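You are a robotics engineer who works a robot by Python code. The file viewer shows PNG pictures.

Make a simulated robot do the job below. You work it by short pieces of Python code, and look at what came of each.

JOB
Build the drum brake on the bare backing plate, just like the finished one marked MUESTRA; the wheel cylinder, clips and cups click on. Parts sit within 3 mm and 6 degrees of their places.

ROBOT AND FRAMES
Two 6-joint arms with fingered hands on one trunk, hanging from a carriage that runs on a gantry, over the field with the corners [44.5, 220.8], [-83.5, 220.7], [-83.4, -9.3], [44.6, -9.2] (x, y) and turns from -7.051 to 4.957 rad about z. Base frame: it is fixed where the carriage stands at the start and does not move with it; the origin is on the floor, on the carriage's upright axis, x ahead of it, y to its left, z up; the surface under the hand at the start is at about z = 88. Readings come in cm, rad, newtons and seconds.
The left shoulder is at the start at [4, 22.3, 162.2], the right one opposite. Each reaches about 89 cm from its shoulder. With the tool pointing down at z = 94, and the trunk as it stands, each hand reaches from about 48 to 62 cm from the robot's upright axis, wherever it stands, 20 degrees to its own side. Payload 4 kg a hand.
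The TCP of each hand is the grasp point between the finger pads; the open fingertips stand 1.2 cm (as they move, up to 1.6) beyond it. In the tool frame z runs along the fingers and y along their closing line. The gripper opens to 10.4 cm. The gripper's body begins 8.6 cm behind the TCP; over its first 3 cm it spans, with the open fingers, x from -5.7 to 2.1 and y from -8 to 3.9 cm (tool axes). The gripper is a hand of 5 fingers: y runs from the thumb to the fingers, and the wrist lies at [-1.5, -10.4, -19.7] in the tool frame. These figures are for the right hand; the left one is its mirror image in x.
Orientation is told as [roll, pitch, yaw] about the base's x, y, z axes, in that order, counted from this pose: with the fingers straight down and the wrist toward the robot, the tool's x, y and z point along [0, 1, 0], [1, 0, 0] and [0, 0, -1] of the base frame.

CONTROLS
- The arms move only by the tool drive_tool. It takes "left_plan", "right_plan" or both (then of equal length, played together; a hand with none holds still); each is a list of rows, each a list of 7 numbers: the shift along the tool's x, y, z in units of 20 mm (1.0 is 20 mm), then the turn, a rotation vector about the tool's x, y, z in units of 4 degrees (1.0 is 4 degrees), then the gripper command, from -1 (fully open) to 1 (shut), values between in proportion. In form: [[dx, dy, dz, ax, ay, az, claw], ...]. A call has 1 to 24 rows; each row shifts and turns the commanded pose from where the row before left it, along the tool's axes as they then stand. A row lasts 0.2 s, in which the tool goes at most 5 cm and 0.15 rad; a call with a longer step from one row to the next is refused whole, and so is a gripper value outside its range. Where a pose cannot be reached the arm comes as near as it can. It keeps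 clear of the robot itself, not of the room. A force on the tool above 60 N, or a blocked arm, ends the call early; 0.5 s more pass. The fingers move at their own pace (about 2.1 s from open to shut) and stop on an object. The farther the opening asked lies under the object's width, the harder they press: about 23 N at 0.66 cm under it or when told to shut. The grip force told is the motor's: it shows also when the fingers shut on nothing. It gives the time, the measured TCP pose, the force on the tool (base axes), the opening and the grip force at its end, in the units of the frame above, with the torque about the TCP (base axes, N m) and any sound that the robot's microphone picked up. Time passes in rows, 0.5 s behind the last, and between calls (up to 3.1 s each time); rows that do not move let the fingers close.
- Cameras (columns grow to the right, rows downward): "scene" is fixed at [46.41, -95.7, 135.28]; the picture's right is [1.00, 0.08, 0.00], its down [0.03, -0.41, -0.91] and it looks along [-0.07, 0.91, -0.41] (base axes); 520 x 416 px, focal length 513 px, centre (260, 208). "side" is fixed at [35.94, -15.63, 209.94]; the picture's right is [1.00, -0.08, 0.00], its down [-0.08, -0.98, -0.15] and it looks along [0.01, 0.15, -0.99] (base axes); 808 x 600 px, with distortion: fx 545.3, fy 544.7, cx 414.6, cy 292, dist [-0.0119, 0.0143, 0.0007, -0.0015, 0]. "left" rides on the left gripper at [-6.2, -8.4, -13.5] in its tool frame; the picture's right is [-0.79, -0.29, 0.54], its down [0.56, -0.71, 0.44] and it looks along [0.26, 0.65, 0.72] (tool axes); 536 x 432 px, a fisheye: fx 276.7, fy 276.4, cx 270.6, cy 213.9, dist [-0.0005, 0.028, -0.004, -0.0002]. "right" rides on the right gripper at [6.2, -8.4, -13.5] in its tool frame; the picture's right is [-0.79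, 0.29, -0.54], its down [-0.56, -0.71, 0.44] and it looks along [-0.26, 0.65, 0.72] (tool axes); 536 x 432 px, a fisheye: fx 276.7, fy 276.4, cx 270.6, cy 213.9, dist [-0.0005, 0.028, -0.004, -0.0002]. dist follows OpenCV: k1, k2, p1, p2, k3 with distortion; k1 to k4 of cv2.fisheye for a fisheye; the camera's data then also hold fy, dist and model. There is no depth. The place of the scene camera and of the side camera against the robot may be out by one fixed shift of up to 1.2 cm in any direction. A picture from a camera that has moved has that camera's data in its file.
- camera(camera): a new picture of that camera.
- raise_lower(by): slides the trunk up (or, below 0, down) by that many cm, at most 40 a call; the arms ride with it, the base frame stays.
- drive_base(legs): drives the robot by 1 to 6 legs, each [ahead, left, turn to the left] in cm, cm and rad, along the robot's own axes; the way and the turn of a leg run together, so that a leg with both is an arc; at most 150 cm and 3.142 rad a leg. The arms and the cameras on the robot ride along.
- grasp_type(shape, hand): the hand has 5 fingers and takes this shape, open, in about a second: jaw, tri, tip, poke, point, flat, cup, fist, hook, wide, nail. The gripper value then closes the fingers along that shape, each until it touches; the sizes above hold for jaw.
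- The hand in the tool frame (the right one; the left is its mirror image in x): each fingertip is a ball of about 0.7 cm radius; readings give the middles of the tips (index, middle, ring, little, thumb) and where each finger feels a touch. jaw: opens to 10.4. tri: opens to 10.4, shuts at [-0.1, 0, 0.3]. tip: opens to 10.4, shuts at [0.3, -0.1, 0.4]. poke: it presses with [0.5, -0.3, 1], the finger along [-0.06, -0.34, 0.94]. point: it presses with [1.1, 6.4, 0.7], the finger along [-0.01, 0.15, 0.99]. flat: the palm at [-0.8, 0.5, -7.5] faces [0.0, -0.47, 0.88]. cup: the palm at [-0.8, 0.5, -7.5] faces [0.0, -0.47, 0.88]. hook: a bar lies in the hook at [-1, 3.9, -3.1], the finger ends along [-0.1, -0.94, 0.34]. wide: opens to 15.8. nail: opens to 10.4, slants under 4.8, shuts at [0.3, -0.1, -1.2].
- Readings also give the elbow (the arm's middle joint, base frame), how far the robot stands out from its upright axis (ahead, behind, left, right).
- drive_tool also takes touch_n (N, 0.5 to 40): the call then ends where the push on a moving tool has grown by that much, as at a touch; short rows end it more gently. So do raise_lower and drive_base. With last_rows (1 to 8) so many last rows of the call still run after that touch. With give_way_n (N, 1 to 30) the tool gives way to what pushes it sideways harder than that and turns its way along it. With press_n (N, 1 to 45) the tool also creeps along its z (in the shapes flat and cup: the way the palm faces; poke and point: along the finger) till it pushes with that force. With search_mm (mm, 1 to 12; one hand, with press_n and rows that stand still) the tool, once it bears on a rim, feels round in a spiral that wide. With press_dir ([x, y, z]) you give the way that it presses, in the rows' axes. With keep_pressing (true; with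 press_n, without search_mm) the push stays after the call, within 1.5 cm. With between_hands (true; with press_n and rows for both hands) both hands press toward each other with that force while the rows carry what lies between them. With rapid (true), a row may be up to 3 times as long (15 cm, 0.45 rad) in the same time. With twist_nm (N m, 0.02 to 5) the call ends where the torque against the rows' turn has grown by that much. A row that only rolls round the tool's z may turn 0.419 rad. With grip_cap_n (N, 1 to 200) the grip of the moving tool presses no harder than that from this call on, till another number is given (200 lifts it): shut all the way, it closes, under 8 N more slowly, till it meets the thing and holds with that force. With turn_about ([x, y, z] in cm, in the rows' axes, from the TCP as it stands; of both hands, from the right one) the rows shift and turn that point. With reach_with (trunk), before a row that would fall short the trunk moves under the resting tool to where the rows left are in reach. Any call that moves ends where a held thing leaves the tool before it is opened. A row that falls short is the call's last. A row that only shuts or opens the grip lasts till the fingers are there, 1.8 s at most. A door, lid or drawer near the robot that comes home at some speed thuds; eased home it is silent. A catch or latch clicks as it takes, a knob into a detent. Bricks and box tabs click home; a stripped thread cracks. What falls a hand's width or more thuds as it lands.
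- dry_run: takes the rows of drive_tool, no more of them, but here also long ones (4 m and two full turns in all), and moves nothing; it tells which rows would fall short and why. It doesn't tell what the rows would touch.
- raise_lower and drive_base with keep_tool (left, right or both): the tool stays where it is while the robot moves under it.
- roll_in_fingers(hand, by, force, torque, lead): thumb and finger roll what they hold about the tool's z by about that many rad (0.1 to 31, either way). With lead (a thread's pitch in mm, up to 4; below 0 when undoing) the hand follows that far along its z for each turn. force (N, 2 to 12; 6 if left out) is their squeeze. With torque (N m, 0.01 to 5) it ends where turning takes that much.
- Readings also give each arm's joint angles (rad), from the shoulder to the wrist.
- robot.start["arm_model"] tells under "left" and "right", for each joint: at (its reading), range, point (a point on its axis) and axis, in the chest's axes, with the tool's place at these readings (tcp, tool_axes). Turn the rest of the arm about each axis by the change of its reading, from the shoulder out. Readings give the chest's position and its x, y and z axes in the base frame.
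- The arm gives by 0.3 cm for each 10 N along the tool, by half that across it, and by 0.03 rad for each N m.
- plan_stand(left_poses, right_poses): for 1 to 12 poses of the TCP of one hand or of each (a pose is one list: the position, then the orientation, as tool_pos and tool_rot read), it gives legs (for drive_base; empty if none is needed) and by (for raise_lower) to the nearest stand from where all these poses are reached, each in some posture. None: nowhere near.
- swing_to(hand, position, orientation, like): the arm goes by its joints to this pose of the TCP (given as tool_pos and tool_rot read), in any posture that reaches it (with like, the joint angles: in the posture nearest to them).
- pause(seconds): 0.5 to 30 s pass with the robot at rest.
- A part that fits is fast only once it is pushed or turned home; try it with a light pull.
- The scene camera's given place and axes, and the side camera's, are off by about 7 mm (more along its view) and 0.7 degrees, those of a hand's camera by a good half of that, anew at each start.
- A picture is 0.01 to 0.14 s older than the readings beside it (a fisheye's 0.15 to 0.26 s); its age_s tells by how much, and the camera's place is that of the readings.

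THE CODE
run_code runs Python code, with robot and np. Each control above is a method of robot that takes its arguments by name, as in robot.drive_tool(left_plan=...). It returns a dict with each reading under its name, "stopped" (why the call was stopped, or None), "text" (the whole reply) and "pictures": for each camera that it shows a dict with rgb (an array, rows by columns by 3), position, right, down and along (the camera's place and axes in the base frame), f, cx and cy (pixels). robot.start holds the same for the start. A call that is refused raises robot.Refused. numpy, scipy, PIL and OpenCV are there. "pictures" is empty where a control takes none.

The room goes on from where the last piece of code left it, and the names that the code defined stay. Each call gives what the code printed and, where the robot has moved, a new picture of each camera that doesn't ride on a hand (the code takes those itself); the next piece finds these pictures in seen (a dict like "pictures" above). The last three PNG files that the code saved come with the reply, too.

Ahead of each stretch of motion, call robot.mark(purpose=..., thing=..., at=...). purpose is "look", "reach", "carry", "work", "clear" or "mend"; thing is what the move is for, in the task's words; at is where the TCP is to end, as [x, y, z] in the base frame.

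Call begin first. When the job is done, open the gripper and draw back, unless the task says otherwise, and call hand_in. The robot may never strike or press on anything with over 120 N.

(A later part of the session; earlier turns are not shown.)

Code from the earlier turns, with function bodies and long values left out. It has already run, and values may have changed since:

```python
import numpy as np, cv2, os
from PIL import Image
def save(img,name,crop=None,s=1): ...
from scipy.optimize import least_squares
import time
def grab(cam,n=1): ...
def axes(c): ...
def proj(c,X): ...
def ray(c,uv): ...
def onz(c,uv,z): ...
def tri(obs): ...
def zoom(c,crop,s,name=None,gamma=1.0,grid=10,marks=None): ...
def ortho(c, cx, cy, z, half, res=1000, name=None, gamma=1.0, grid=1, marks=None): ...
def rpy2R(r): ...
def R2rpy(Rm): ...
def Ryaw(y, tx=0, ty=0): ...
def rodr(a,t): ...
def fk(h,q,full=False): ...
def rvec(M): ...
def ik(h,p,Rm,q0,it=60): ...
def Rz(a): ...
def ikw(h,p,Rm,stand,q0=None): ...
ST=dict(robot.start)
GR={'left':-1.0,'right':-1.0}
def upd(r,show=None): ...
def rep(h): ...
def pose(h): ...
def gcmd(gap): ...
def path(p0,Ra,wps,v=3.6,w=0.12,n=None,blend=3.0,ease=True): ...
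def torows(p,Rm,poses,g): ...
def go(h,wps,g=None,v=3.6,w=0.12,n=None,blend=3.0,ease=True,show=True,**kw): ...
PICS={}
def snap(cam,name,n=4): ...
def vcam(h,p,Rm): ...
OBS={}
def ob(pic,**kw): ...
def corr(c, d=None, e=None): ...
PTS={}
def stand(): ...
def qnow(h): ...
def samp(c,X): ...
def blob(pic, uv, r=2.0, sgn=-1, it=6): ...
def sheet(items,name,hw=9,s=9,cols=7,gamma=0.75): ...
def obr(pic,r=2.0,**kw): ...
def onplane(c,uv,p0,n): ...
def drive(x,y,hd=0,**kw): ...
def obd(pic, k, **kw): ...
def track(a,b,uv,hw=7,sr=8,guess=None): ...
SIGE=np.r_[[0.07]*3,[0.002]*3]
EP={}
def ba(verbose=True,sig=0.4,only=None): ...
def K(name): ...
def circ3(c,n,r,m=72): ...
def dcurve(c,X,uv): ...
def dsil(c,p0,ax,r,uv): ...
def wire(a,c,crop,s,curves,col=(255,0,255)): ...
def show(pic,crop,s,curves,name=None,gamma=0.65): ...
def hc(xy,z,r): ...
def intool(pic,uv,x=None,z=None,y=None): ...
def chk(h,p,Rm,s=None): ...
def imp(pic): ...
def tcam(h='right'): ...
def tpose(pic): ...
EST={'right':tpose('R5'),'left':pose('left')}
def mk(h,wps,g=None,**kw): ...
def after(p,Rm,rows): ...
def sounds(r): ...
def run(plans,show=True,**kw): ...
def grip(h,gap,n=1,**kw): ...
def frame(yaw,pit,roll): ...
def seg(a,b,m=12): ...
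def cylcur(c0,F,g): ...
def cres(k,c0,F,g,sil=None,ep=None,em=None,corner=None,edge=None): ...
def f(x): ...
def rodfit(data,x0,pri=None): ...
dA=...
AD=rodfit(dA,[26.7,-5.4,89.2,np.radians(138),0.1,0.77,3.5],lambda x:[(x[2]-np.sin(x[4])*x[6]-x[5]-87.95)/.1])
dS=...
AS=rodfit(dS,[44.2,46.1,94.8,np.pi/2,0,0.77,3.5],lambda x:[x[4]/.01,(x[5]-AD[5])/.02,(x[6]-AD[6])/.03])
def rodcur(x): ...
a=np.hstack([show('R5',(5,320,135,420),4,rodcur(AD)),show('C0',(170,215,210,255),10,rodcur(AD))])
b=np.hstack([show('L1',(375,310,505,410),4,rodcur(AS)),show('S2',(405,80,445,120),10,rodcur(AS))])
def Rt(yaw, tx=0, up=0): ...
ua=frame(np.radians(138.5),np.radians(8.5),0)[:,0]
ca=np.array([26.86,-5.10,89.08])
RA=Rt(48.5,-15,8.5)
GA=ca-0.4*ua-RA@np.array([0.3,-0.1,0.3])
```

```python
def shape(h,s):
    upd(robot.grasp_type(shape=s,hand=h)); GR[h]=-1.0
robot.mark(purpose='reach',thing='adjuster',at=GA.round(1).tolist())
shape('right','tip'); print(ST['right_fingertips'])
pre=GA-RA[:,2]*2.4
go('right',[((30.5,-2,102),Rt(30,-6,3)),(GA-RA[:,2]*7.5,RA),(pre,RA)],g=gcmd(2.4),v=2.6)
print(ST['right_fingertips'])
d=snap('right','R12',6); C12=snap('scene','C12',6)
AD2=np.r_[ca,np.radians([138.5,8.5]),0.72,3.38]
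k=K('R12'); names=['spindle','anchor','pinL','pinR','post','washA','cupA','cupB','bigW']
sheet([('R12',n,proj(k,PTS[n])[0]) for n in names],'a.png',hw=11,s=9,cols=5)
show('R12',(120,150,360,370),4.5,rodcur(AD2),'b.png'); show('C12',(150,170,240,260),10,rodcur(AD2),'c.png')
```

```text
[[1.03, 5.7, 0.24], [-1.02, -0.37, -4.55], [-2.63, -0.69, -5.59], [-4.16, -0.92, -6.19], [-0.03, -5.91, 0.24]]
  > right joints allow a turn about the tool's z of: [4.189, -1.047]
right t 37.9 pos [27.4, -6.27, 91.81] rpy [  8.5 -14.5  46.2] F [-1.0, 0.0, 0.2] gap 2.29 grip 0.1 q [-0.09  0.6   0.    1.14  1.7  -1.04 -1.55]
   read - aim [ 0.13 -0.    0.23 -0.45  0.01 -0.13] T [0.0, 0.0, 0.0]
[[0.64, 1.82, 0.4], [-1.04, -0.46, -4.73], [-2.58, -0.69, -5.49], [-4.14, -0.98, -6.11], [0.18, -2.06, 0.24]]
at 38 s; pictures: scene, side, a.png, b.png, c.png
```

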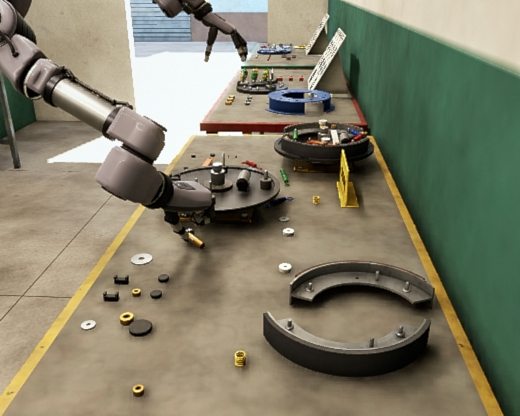

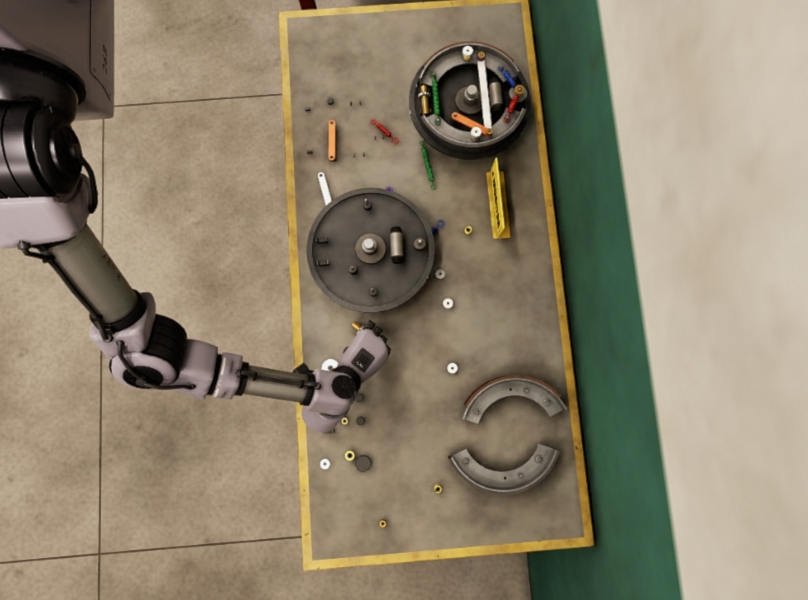

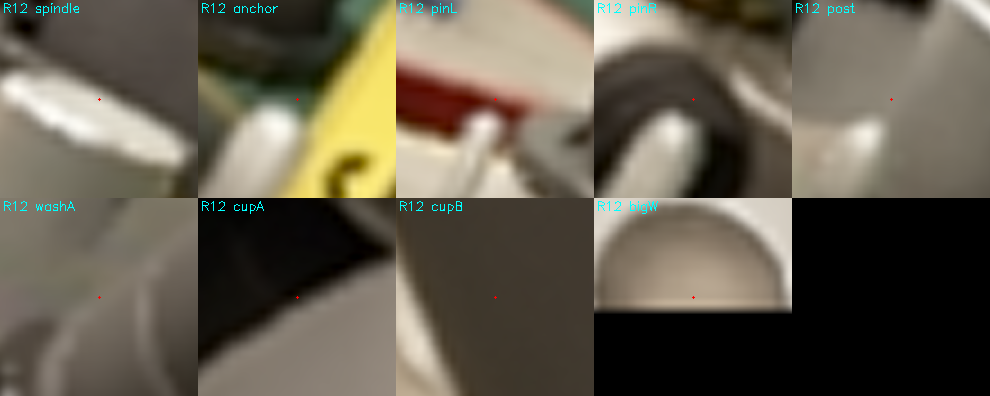

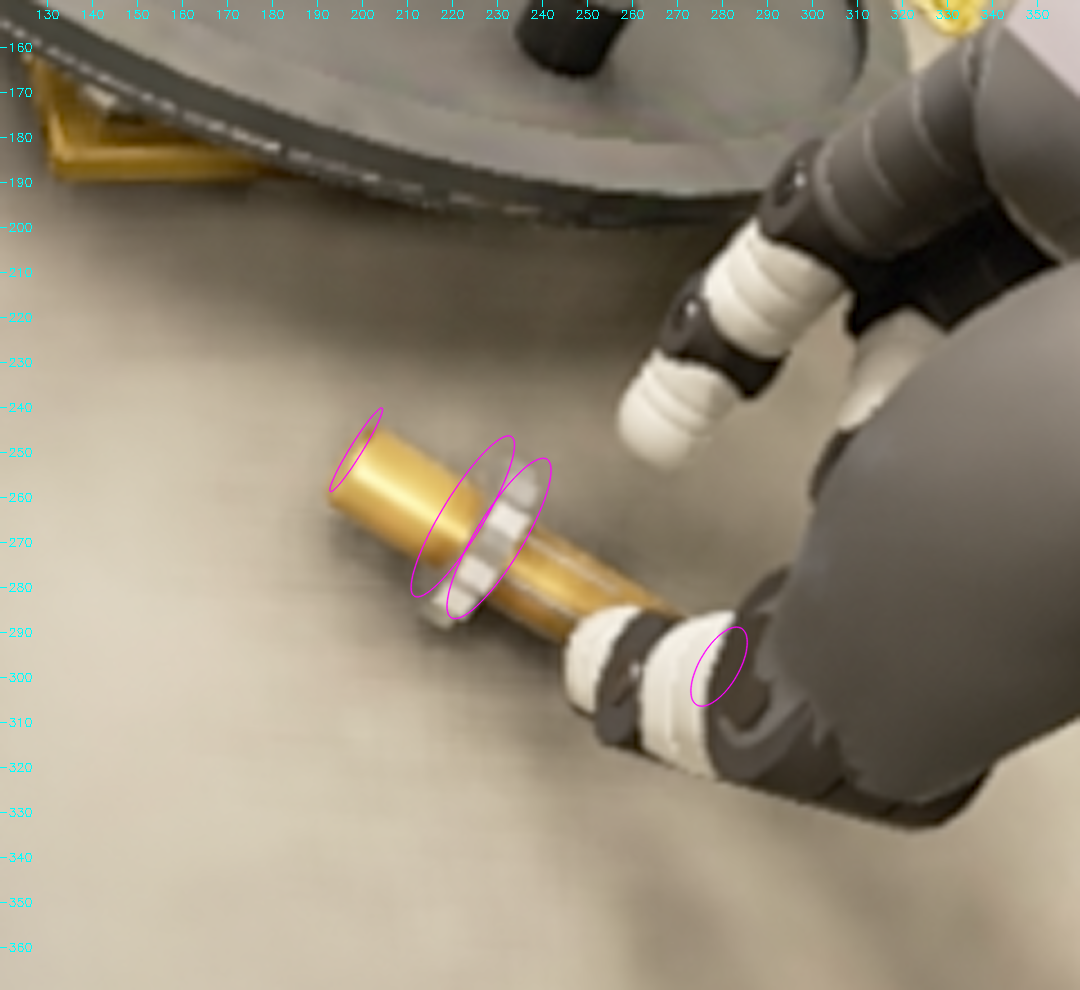

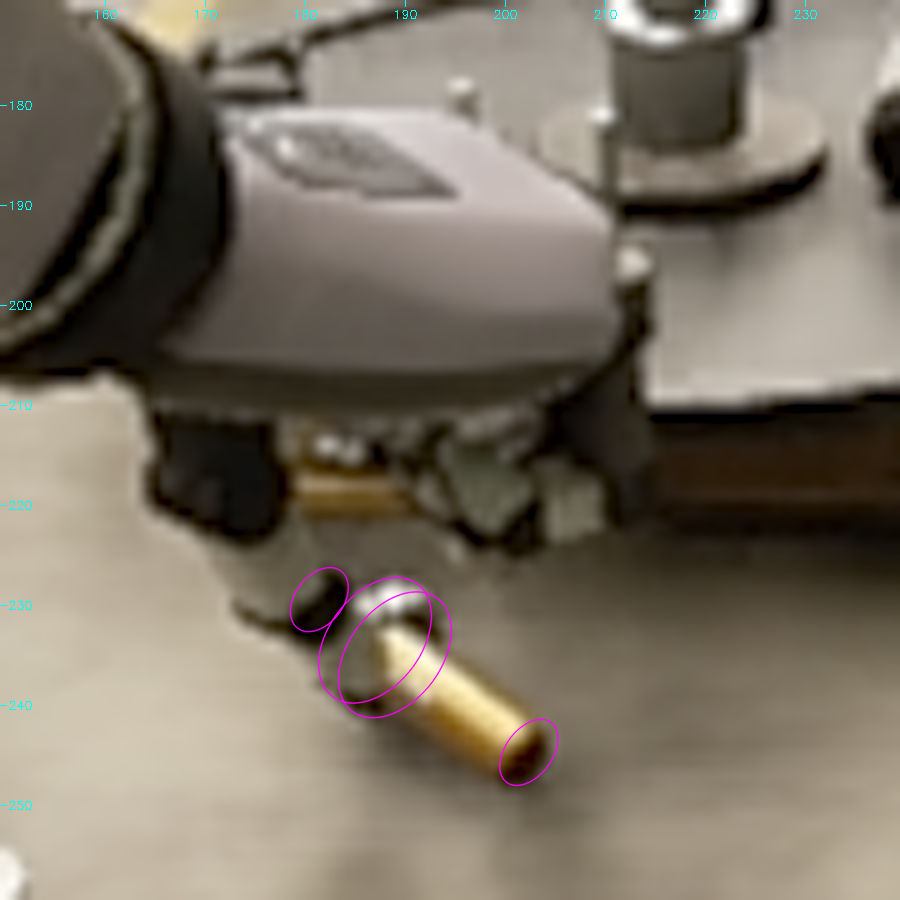

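```python
obd('R12',k,spindle=(-3,18),anchor=(-17,17),pinL=(-10,16),pinR=(-15,22),post=(-19,26))
t=time.time(); ba(only=['pinR','spindle','anchor']); print(time.time()-t)
dA2=dA+[('R12',[(206,244.5),(225,257.5),(245,270),(265,284),(193,261),(213,274),(230,283.5),(245,291.5)],[(202,244.5),(197,251),(192.7,258.5)],None)]
AD=rodfit(dA2,AD2,lambda x:[(x[2]-np.sin(x[4])*x[6]-x[5]-87.95)/.1,(x[6]-3.38)/.02])
tp,tR=tpose('R12'); print(tp,EST['right'][0],ST['right_tool_pos'],np.degrees(rvec(tR@EST['right'][1].T)))
show('R12',(170,220,300,320),7,rodcur(AD),'b.png')
```

```text
side [ 0.27 -0.87 -0.44] [-0.39  0.46 -0.12] +- [0.44 0.38 0.23]
scene [ 0.71 -0.11  0.8 ] [0.66 0.43 0.45] +- [0.28 0.33 0.22]
left [ 0.24  0.05 -0.05] [ 0.3   0.42 -0.1 ] +- [0.16 0.16 0.14]
right [-0.24 -0.14 -0.05] [-0.37  0.17  0.34] +- [0.13 0.11 0.13]
L0 [-0.03  0.1   0.03] [-0.08  0.02  0.09]
L1 [ 0.03 -0.06 -0.01] [-0.01  0.01 -0.14]
L2 [ 0.01 -0.02 -0.02] [0.13 0.01 0.02]
R0 [-0.03 -0.02 -0.02] [-0.   -0.03  0.04]
R1 [ 0.03 -0.01 -0.  ] [ 0.02  0.02 -0.04]
R12 [ 0.06 -0.07 -0.06] [0.12 0.1  0.03]
R2 [-0.01 -0.02  0.1 ] [-0.1   0.2   0.41]
R3 [ 0.04  0.1  -0.06] [-0.04 -0.01 -0.05]
R4 [-0.   -0.01 -0.07] [-0.01 -0.06 -0.03]
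R5 [-0.06  0.01  0.11] [-0.01 -0.01 -0.02]
R7 [-0.01  0.08  0.07] [-0.01 -0.06 -0.17]
R8 [-0.05 -0.05 -0.04] [-0.01 -0.08  0.04]
spindle    [29.61 12.87 98.26] [0.09 0.1  0.17] S0:0.4 C0:0.1 R4:0.0 R7:0.4 R12:0.7
anchor     [40.42 12.91 97.06] [0.09 0.09 0.17] S0:0.2 C0:0.2 L0:0.5 R2:0.4 R4:0.4 R3:0.5 R5:0.4 R7:0.3 R8:0.6 R12:0.6
pinR       [29.58  3.14 97.85] [0.09 0.09 0.17] S0:0.2 C0:0.3 R2:0.2 R4:0.3 R3:0.1 R5:0.3 R7:0.0 R8:0.3 R12:0.1
5.0506932735443115
[26.85 -5.06 88.98] [138.2   8.8] [0.67 3.38] max res 1.7
[27.36996145 -6.42631153 91.70112791] [27.27104591 -6.26774073 91.58148413] [27.4, -6.27, 91.81] [-0.45784692 -0.13437533 -0.27007125]
at 38 s; pictures: b.png
```

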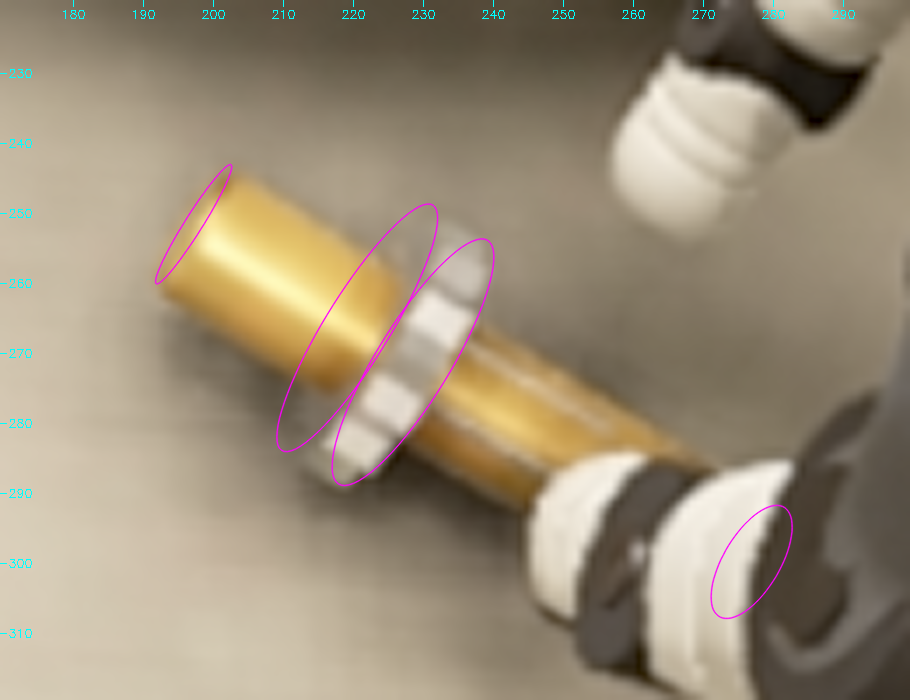

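```python
EST['right']=(tp,tR)
ua=frame(AD[3],AD[4],0)[:,0]; ca=AD[:3]
RA=Rt(np.degrees(AD[3])-90,-15,np.degrees(AD[4])); GA=ca-0.35*ua-RA@np.array([0.4,-0.1,0.33])+[0,0,0.08]
print(GA)
robot.mark(purpose='reach',thing='adjuster',at=GA.round(1).tolist())
go('right',[(GA,RA)],v=0.8,touch_n=4)
r=grip('right',0.3,grip_cap_n=14); print(ST['right_fingertips'])
d=snap('right','R13',6)
show('R13',(170,190,320,330),7,rodcur(AD),'b.png')
```

```text
[27.44663962 -5.58139999 89.28920997]
STOPPED: stopped in row 5 (right hand): the force on the tool changed by as much as was asked; the commanded pose now lies on the row's line, as far along as the tool got
  > right_touch: [-, -, -, -, [-0.53, -2.02, 1.13]]
  > right joints allow a turn about the tool's z of: [4.189, -0.524]
  > stopped in row 5 (right hand): the force on the tool changed by as much as was asked; the commanded pose now lies on the row's line, as far along as the tool got
right t 39.7 pos [27.35, -5.61, 89.74] rpy [  8.8 -14.7  46. ] F [0.2, -0.2, 1.5] gap 2.41 grip 0.1 q [-0.03  0.56  0.    1.02  1.7  -1.06 -1.63]
   read - aim [-0.1  -0.03  0.45 -0.28 -0.07  0.11] T [-0.01, 0.0, 0.01]
  > right_mean force: [-0.09, 0.06, 0.28]
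  > right_touch: [[0.47, 0.56, 0.44], -, -, -, [-0.19, -0.85, 0.41]]
  > right joints allow a turn about the tool's z of: [4.189, -0.524]
right t 41.6 pos [27.34, -5.56, 89.75] rpy [  8.8 -14.7  46. ] F [0.6, -0.7, 0.2] gap 0.98 grip 14.2 q [-0.03  0.56  0.    1.03  1.69 -1.06 -1.62]
   read - aim [-0.01  0.05  0.01  0.    0.    0.  ] T [0.0, -0.02, 0.01]
[[0.64, 0.83, 0.47], [-0.96, -0.34, -5.66], [-2.66, -0.58, -6.37], [-4.2, -0.89, -6.84], [-0.22, -1.35, 0.13]]
at 42 s; pictures: scene, side, b.png
```

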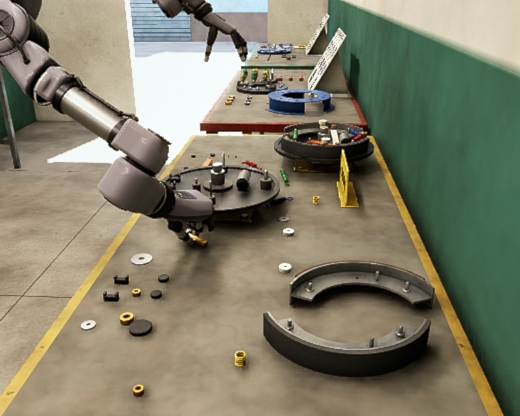

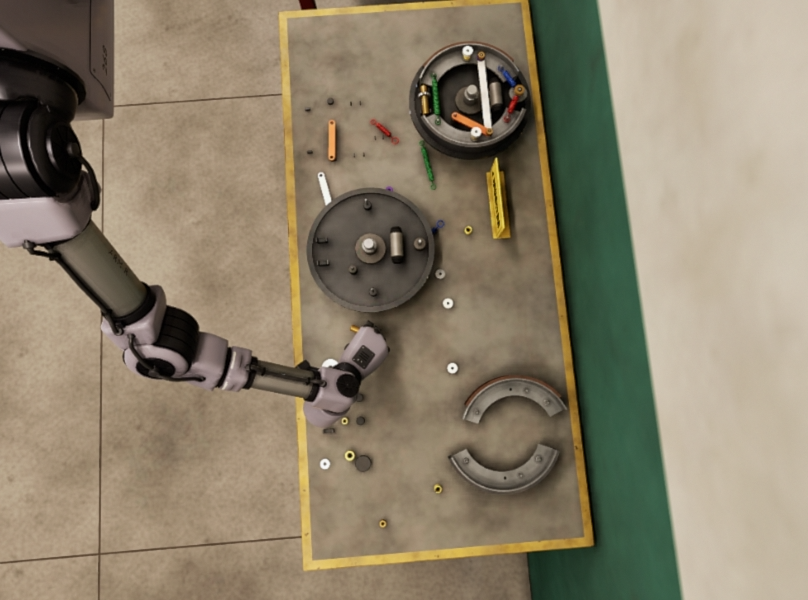

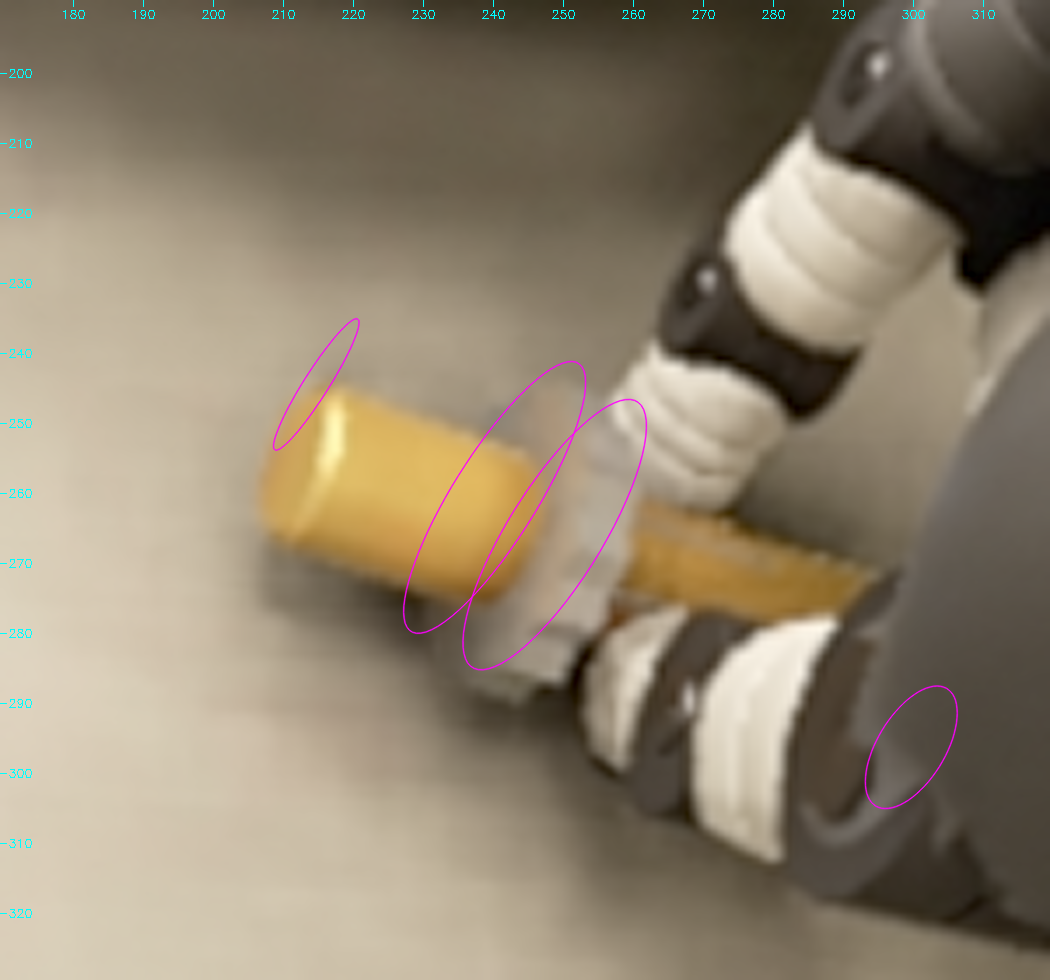

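```python
tc=tcam()
def rodtool(sil,ep,x0,pri):
    def f(x):
        c0=x[:3]; ax=np.array([np.cos(x[3])*np.cos(x[4]),np.sin(x[3])*np.cos(x[4]),np.sin(x[4])])
        return np.r_[dsil(tc,c0,ax,0.69,sil),dcurve(tc,circ3(c0+ax*3.3,ax,0.6),ep),pri(c0,ax)]
    s=least_squares(f,x0); x=s.x; print(x[:3].round(2),np.degrees(x[3:]).round(1),s.fun.round(1))
    return x[:3],np.array([np.cos(x[3])*np.cos(x[4]),np.sin(x[3])*np.cos(x[4]),np.sin(x[4])])
def near(c0,ax,p): d=np.array(p)-c0; return d-ax*(d@ax)
cT,aT=rodtool([(219,245),(240,253),(262,260.5),(290,270.5),(211,266.8),(225,272),(236,275.5)],[(216,246),(217.5,252),(215,260),(211,266)],[0.4,-.2,.4,-.35,0],lambda c0,ax:np.r_[near(c0,ax,(0.14,-0.15,0.43))/.08,ax[2]/.1])
ratio=None
def place_R(aT,yaw_axis,tx):
    # tool rotation that lays the in-hand axis aT level along yaw_axis, with a lean tx about that axis
    u=np.array([np.cos(np.radians(yaw_axis)),np.sin(np.radians(yaw_axis)),0]); z=np.array([0,0,-1.])
    zt=np.array([0,0,1.])-aT*aT[2]; zt/=np.linalg.norm(zt)
    Rm=np.stack([u,np.cross(z,u),z],1)@np.stack([aT,np.cross(zt,aT),zt],1).T
    return rodr(u,np.radians(tx))@Rm
RP=place_R(aT,90,-14); print(np.degrees(R2rpy(RP)))
TP=np.array([19.2,12.88,94.8])-RP@cT; print(TP,chk('right',TP,RP),chk('right',TP+[0,0,3],RP))
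p,Rm=EST['right']
robot.mark(purpose='carry',thing='adjuster',at=TP.round(1).tolist())
go('right',[(p-Rm[:,2]*3+[0,0,0.5],Rm),((24,-7.5,99),Rt(30,-15,5)),((19,4,100),Rt(-5,-14)),(TP+[0,0,3],RP)],v=2.4,w=0.11,blend=2)
print(ST['right_fingertips'])
d=snap('right','R14',8); C14=snap('scene','C14',8)
k=K('R14'); names=['spindle','anchor','pinL','pinR','post','strA','levA','grA','redBig','redSm']
sheet([('R14',n,proj(k,PTS[n])[0]) for n in names],'a.png',hw=11,s=9,cols=5)
zoom(k,(140,170,350,370),5,'b.png',0.6); zoom(C14,(140,140,215,205),12,'c.png',0.55)
```

```text
[ 0.42 -0.22  0.44] [-13.1   0.5] [-0.1 -0.3  0.1 -0.1 -0.5 -0.1 -0.2  0.2  0.1  0.   0.5  0.   0.  -0.
  0.1]
[  3.74796095 -13.50898079 -13.46281595]
[19.20678427 12.41561953 95.24665034] (True, np.float64(0.27), [-0.69, -0.13, 1.62, -1.29, -0.13, 1.35]) (True, np.float64(0.11), [-0.72, -0.29, 1.85, -0.51, -0.24, 0.39])
  > right_touch: [[0.57, 0.49, 0.45], -, -, -, [0.13, -0.76, 0.29]]
  > right hand out of reach, approached as far as the arm can: row 14 (row 14: the arm would meet the robot's body; short by 1.8 cm and 0.035 rad)
  > right joints allow a turn about the tool's z of: [0.0, -2.793]
right t 44.8 pos [19.12, 8.42, 99.13] rpy [  2.  -13.7  -9.6] F [-1.1, -0.2, -0.9] gap 1.03 grip 13.8 q [-0.73 -0.16  0.    1.92 -0.31 -0.31  0.27]
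   read - aim [-0.09 -4.    0.88 -1.7   0.16  3.48] T [0.02, -0.02, 0.01]
[[0.64, 0.83, 0.47], [-1.02, -0.38, -5.81], [-2.72, -0.42, -6.46], [-4.3, -0.73, -7.11], [-0.02, -1.13, 0.22]]
at 45 s; pictures: scene, side, a.png, b.png, c.png
```

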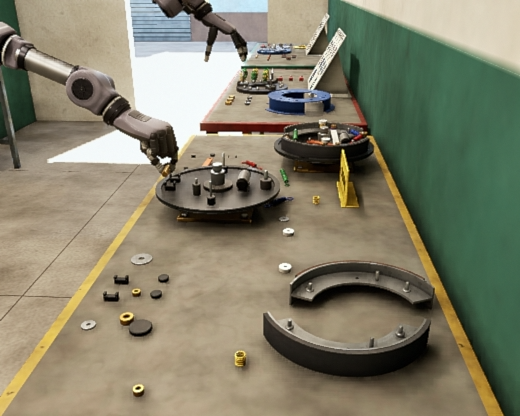

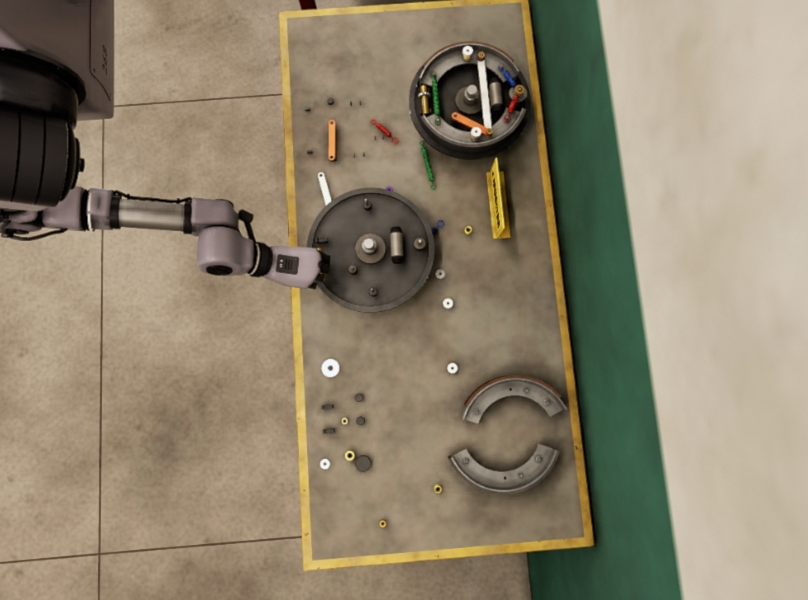

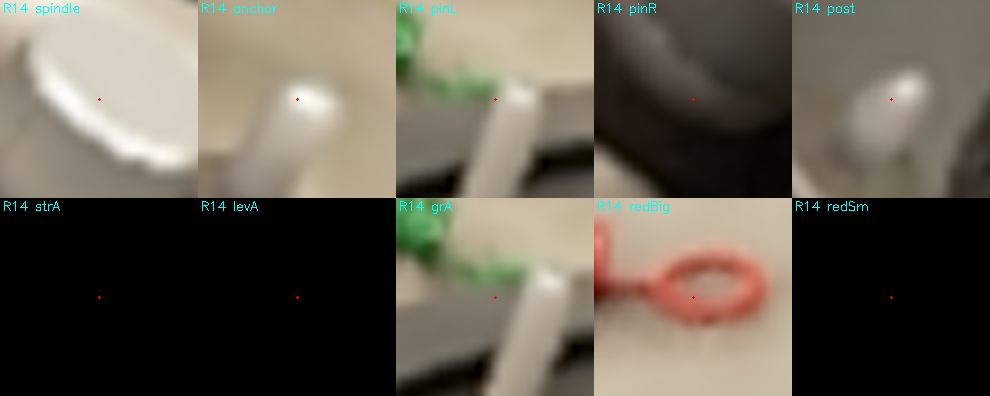

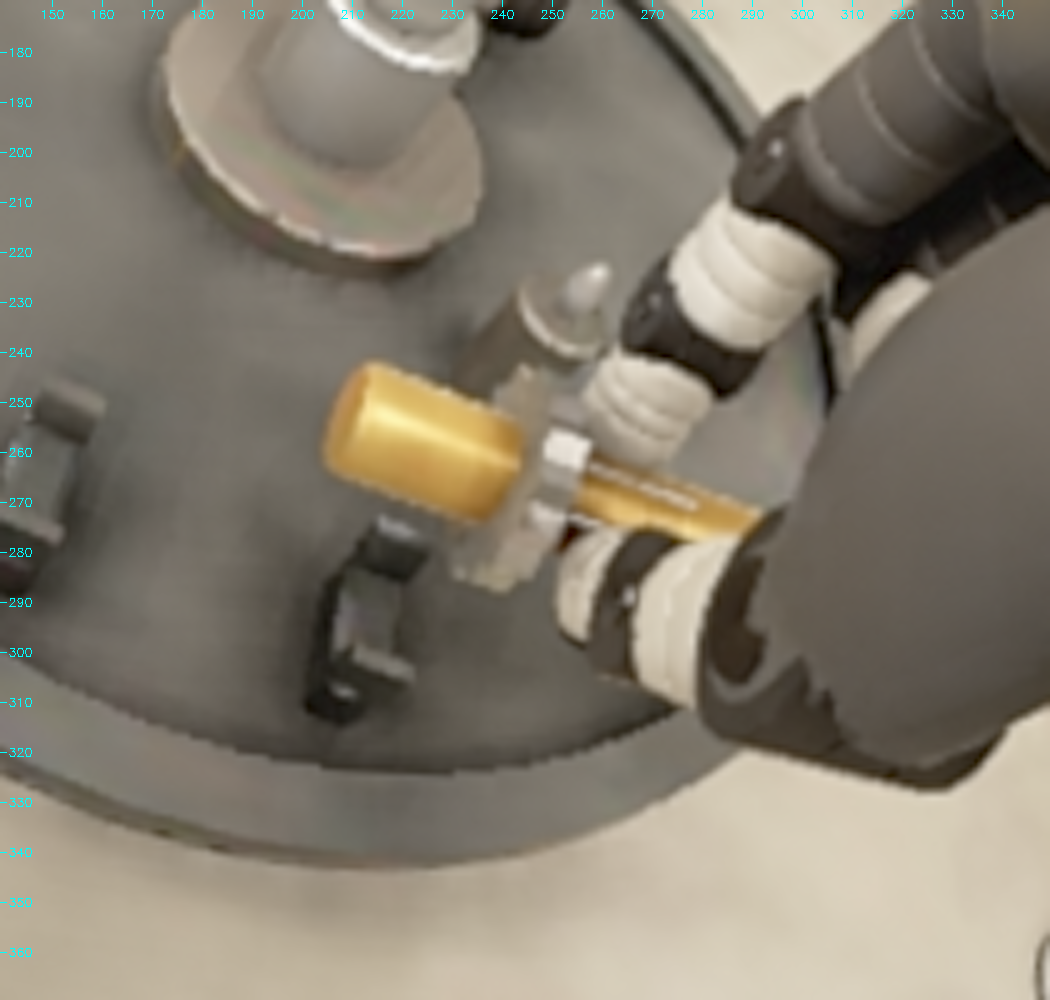

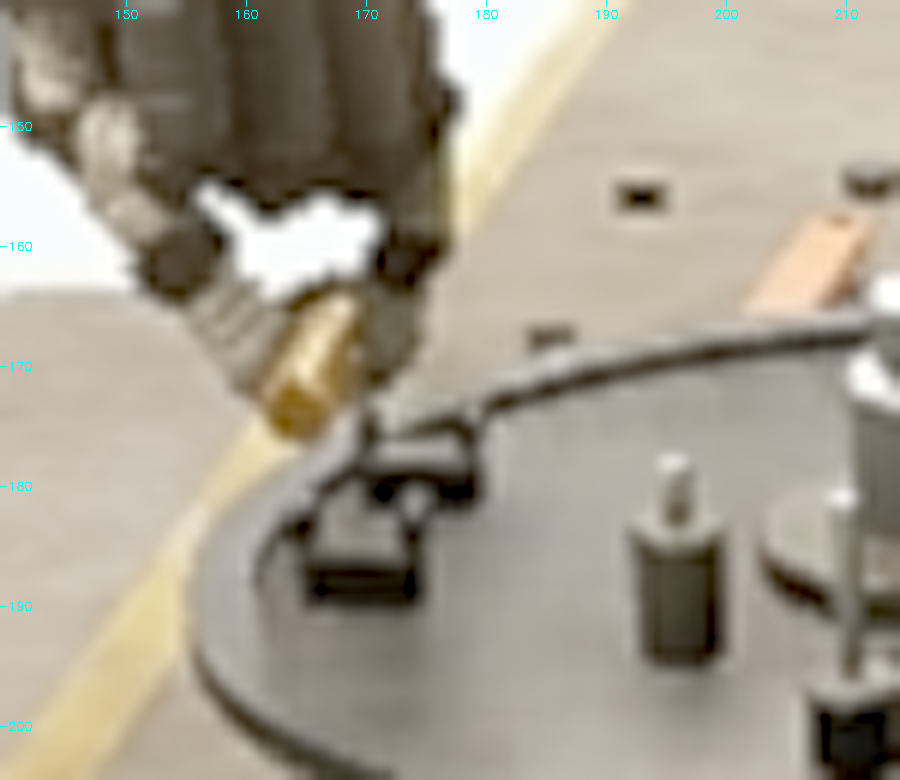

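```python
obd('R14',k,anchor=(16,-3),pinL=(25,-8),post=(18,-13),redBig=(18,-9))
def resect(pic,v=True):
    nm=[n for n in OBS if pic in OBS[n] and n in PTS]; X=np.array([PTS[n] for n in nm]); U=np.array([OBS[n][pic] for n in nm])
    s=least_squares(lambda e:np.r_[((proj(corr(PICS[pic],None,e),X)-U)/0.4).ravel(),e/SIGE],np.zeros(6),loss='soft_l1',f_scale=2,x_scale=SIGE); EP[pic]=s.x
    if v: print(pic,s.x[:3].round(2),np.degrees(s.x[3:]).round(2),dict(zip(nm,(np.linalg.norm(s.fun[:-6].reshape(-1,2),axis=1)*.4).round(1).tolist())))
resect('R14'); tp,tR=tpose('R14'); print(tp,np.degrees(R2rpy(tR)))
for s in[(-7,37,156,0),(-12,42,156,0),(-16,42,156,0),(-16,42,160,0)]:
    print(s,[chk('right',p,R_,s) for p,R_ in[(TP,RP),(TP,place_R(aT,90,-5)),(tp,tR)]])
d14=[('R14',[(215,242),(240,251),(265,261.5),(290,271),(208.5,264.3),(222,269.3),(235,273.7)],[(212,244),(212.5,251),(210.5,258),(207,263)],None),('C14',[(161.3,172),(164.7,165.5),(167,174),(170,168)],None,[(161.5,174),(163.5,176.2),(166.3,175)])]
AH=rodfit(d14,np.r_[19.2,8.9,98.7,np.pi/2,0,.69,3.35],lambda x:[(x[5]-.69)/.02,(x[6]-3.33)/.02]+list(near(x[:3],frame(x[3],x[4],0)[:,0],tp+tR@[.35,-.14,.37])/.1))
print('in tool',(tR.T@(AH[:3]-tp)).round(2),(tR.T@frame(AH[3],AH[4],0)[:,0]).round(2))
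def box(c,hx,hy): return np.array(c)+np.array([[hx,hy,0],[-hx,hy,0],[-hx,-hy,0],[hx,-hy,0],[hx,hy,0]])
cr=[box((19.2+sx*1.03,12.87+sy*2.5,94.85),.15,.5) for sx in(-1,1) for sy in(-1,1)]
a=show('R14',(130,230,300,330),6,rodcur(AH)+cr); b=show('C14',(140,155,208,195),15,rodcur(AH)+cr); Image.fromarray(np.vstack([a,b])).save('a.png')
```

```text
R14 [-0.11  0.08 -0.09] [-0.03 -0.14 -0.08] {'anchor': 0.2, 'pinL': 0.3, 'post': 0.3, 'redBig': 0.2}
[19.05751864  8.52585243 99.11142087] [  2.05296154 -13.54414395  -9.50226752]
(-7, 37, 156, 0) [(True, np.float64(0.33), [-0.69, -0.07, 1.67, -0.93, -0.16, 1.04]), (True, np.float64(0.25), [-0.64, -0.16, 1.83, -0.35, -0.48, 0.35]), (True, np.float64(0.4), [-0.74, 0.0, 1.92, -0.33, -0.31, 0.44])]
(-12, 42, 156, 0) [(True, np.float64(0.43), [-0.56, 0.03, 1.68, -0.47, -0.28, 0.67]), (True, np.float64(0.42), [-0.51, 0.02, 1.78, -0.23, -0.57, 0.4]), (True, np.float64(0.54), [-0.62, 0.18, 1.85, -0.23, -0.38, 0.52])]
(-16, 42, 156, 0) [(True, np.float64(0.42), [-0.45, 0.02, 1.65, -0.37, -0.34, 0.57]), (True, np.float64(0.42), [-0.4, 0.01, 1.72, -0.21, -0.62, 0.38]), (True, np.float64(0.57), [-0.5, 0.17, 1.82, -0.15, -0.45, 0.43])]
(-16, 42, 160, 0) [(True, np.float64(0.45), [-0.4, 0.05, 1.41, -0.68, -0.18, 0.91]), (True, np.float64(0.42), [-0.36, 0.01, 1.55, -0.26, -0.49, 0.44]), (True, np.float64(0.55), [-0.46, 0.14, 1.65, -0.2, -0.33, 0.46])]
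[19.1   9.02 98.61] [95.2  2.3] [0.68 3.33] max res 2.6
in tool [ 0.48 -0.16  0.49] [ 0.97 -0.24 -0.06]
at 45 s; pictures: a.png
```

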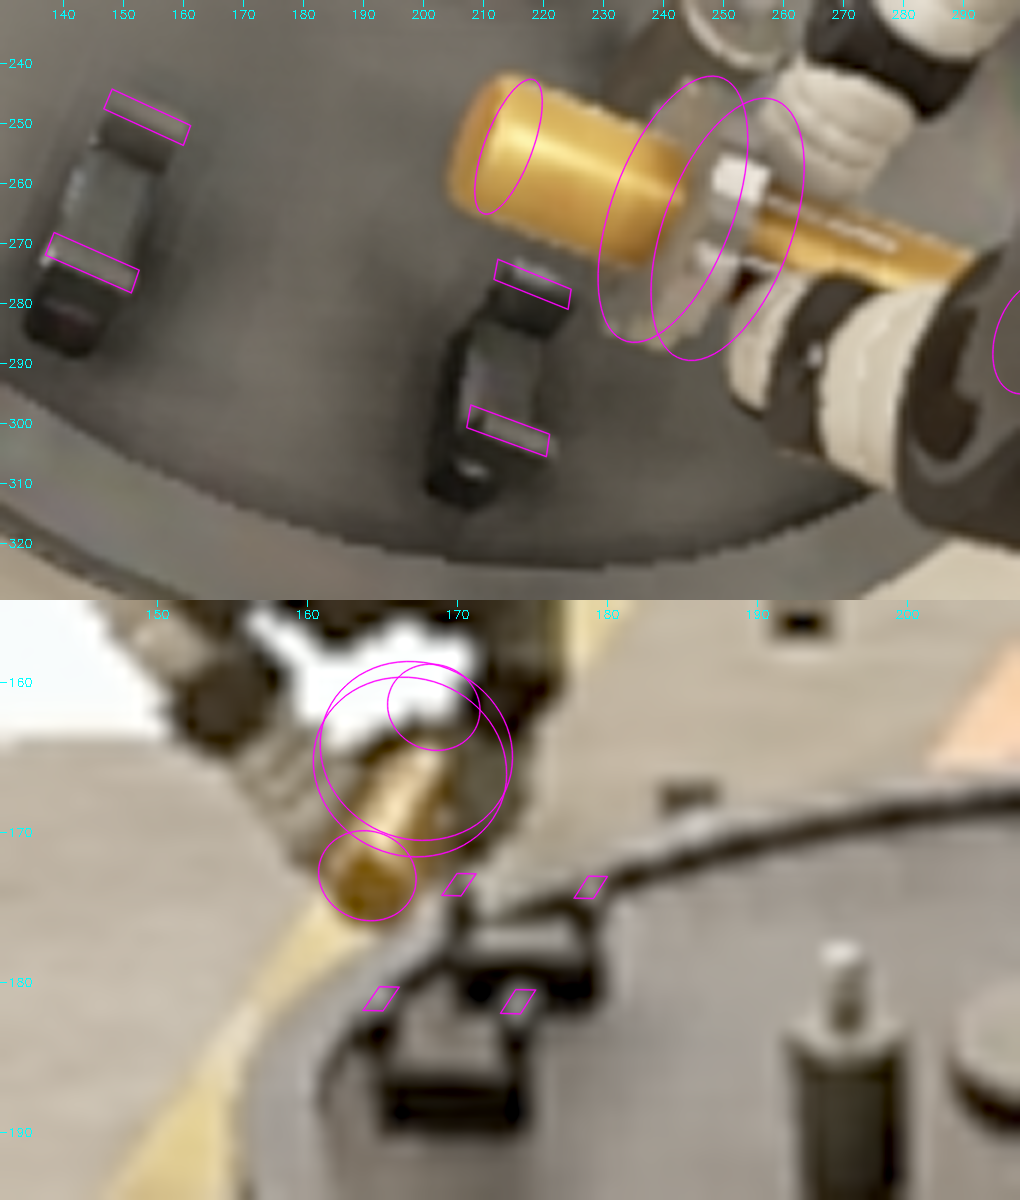

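```python
def f(x):
    ax=frame(x[3],x[4],0)[:,0]; c0=x[:3]
    return np.r_[dsil(K('R14'),c0,ax,.69,d14[0][1]),proj(K('R14'),c0+ax*x[5])[0]-[208.7,253.3],(proj(K('C14'),c0-ax*x[5])[0]-[163.9,173.8])*1.5,near(c0,ax,tp+tR@[.35,-.14,.37])/.1,(x[5]-3.4)/.03]
s=least_squares(f,np.r_[AH[:5],3.4]); AH=np.r_[s.x[:5],.69,s.x[5]]; print(AH.round(2),np.degrees(AH[3:5]),s.fun.round(1))
cT=tR.T@(AH[:3]-tp); aT=tR.T@frame(AH[3],AH[4],0)[:,0]; print(cT,aT)
a=show('R14',(130,230,300,330),6,rodcur(AH)+cr); b=show('C14',(140,155,208,195),15,rodcur(AH)+cr); Image.fromarray(np.vstack([a,b])).save('a.png')
def dry(h,rows):
    ok=True
    t=robot.dry_run(**{h+'_plan':rows[:24]})['text'].split('\n')[0]
    if 'every row is in reach' not in t: print('DRY:',t); ok=False
    return ok
RP=place_R(aT,90,-10); TP=np.array([19.2,12.87,94.8])-RP@cT; print(TP,np.degrees(R2rpy(RP)))
robot.mark(purpose='carry',thing='adjuster',at=TP.round(1).tolist())
drive(-12,41,keep_tool='right'); rep('right')
EST['right']=pose('right')
rows=mk('right',[(TP+[0,0,1.3],RP)],v=1.8)
if dry('right',rows): run({'right':rows})
d=snap('right','R15',8); C15=snap('scene','C15',8)
k=K('R15'); names=['spindle','anchor','pinL','pinR','post','strA','levA','grB','redBig','redSm']
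sheet([('R15',n,proj(k,PTS[n])[0]) for n in names],'b.png',hw=11,s=9,cols=5)
def inhand(pic):
    tp,tR=tpose(pic); a=tR@aT; return np.r_[tp+tR@cT,np.arctan2(a[1],a[0]),np.arcsin(a[2]),.69,AH[6]]
a=show('R15',(150,220,320,330),6,rodcur(inhand('R15'))+cr); b=show('C15',(140,155,208,195),15,rodcur(inhand('R15'))+cr); Image.fromarray(np.vstack([a,b])).save('c.png')
```

```text
[1.901e+01 9.300e+00 9.866e+01 1.690e+00 8.000e-02 6.900e-01 3.410e+00] [96.77874154  4.4162092 ] [-0.7  0.4 -0.1 -0.  -0.6 -0.6 -0.8  0.7 -1.1  0.6 -1.4  0.  -0.1  1.
  0.3]
[ 0.74286228 -0.27106561  0.42301368] [ 0.9614608  -0.25370957 -0.10594616]
[19.18392486 12.13181177 95.30900024] [ -3.30663029 -11.21679588 -14.98998851]
stand [-12.08  40.82 156.29   0.  ]
right t 47.4 pos [19.23, 8.32, 99.02] rpy [  2.2 -13.6  -9.7] F [-0.6, -0.5, -0.1] gap 1.03 grip 14.3 q [-0.6   0.14  0.    1.84 -0.23 -0.38  0.48]
  > right_touch: [[0.46, 0.45, 0.39], -, -, -, [0.08, -0.78, 0.3]]
  > right joints allow a turn about the tool's z of: [0.524, 0.0]
right t 48.8 pos [19.11, 12.25, 96.64] rpy [ -3.2 -11.4 -14.7] F [-0.5, 0.5, -0.5] gap 1.03 grip 14.1 q [-0.55 -0.07  0.    1.73 -0.65 -0.42  0.68]
   read - aim [-0.07  0.12  0.03  0.05 -0.2   0.28] T [-0.02, -0.02, -0.01]
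at 49 s; pictures: scene, side, a.png, b.png, c.png
```

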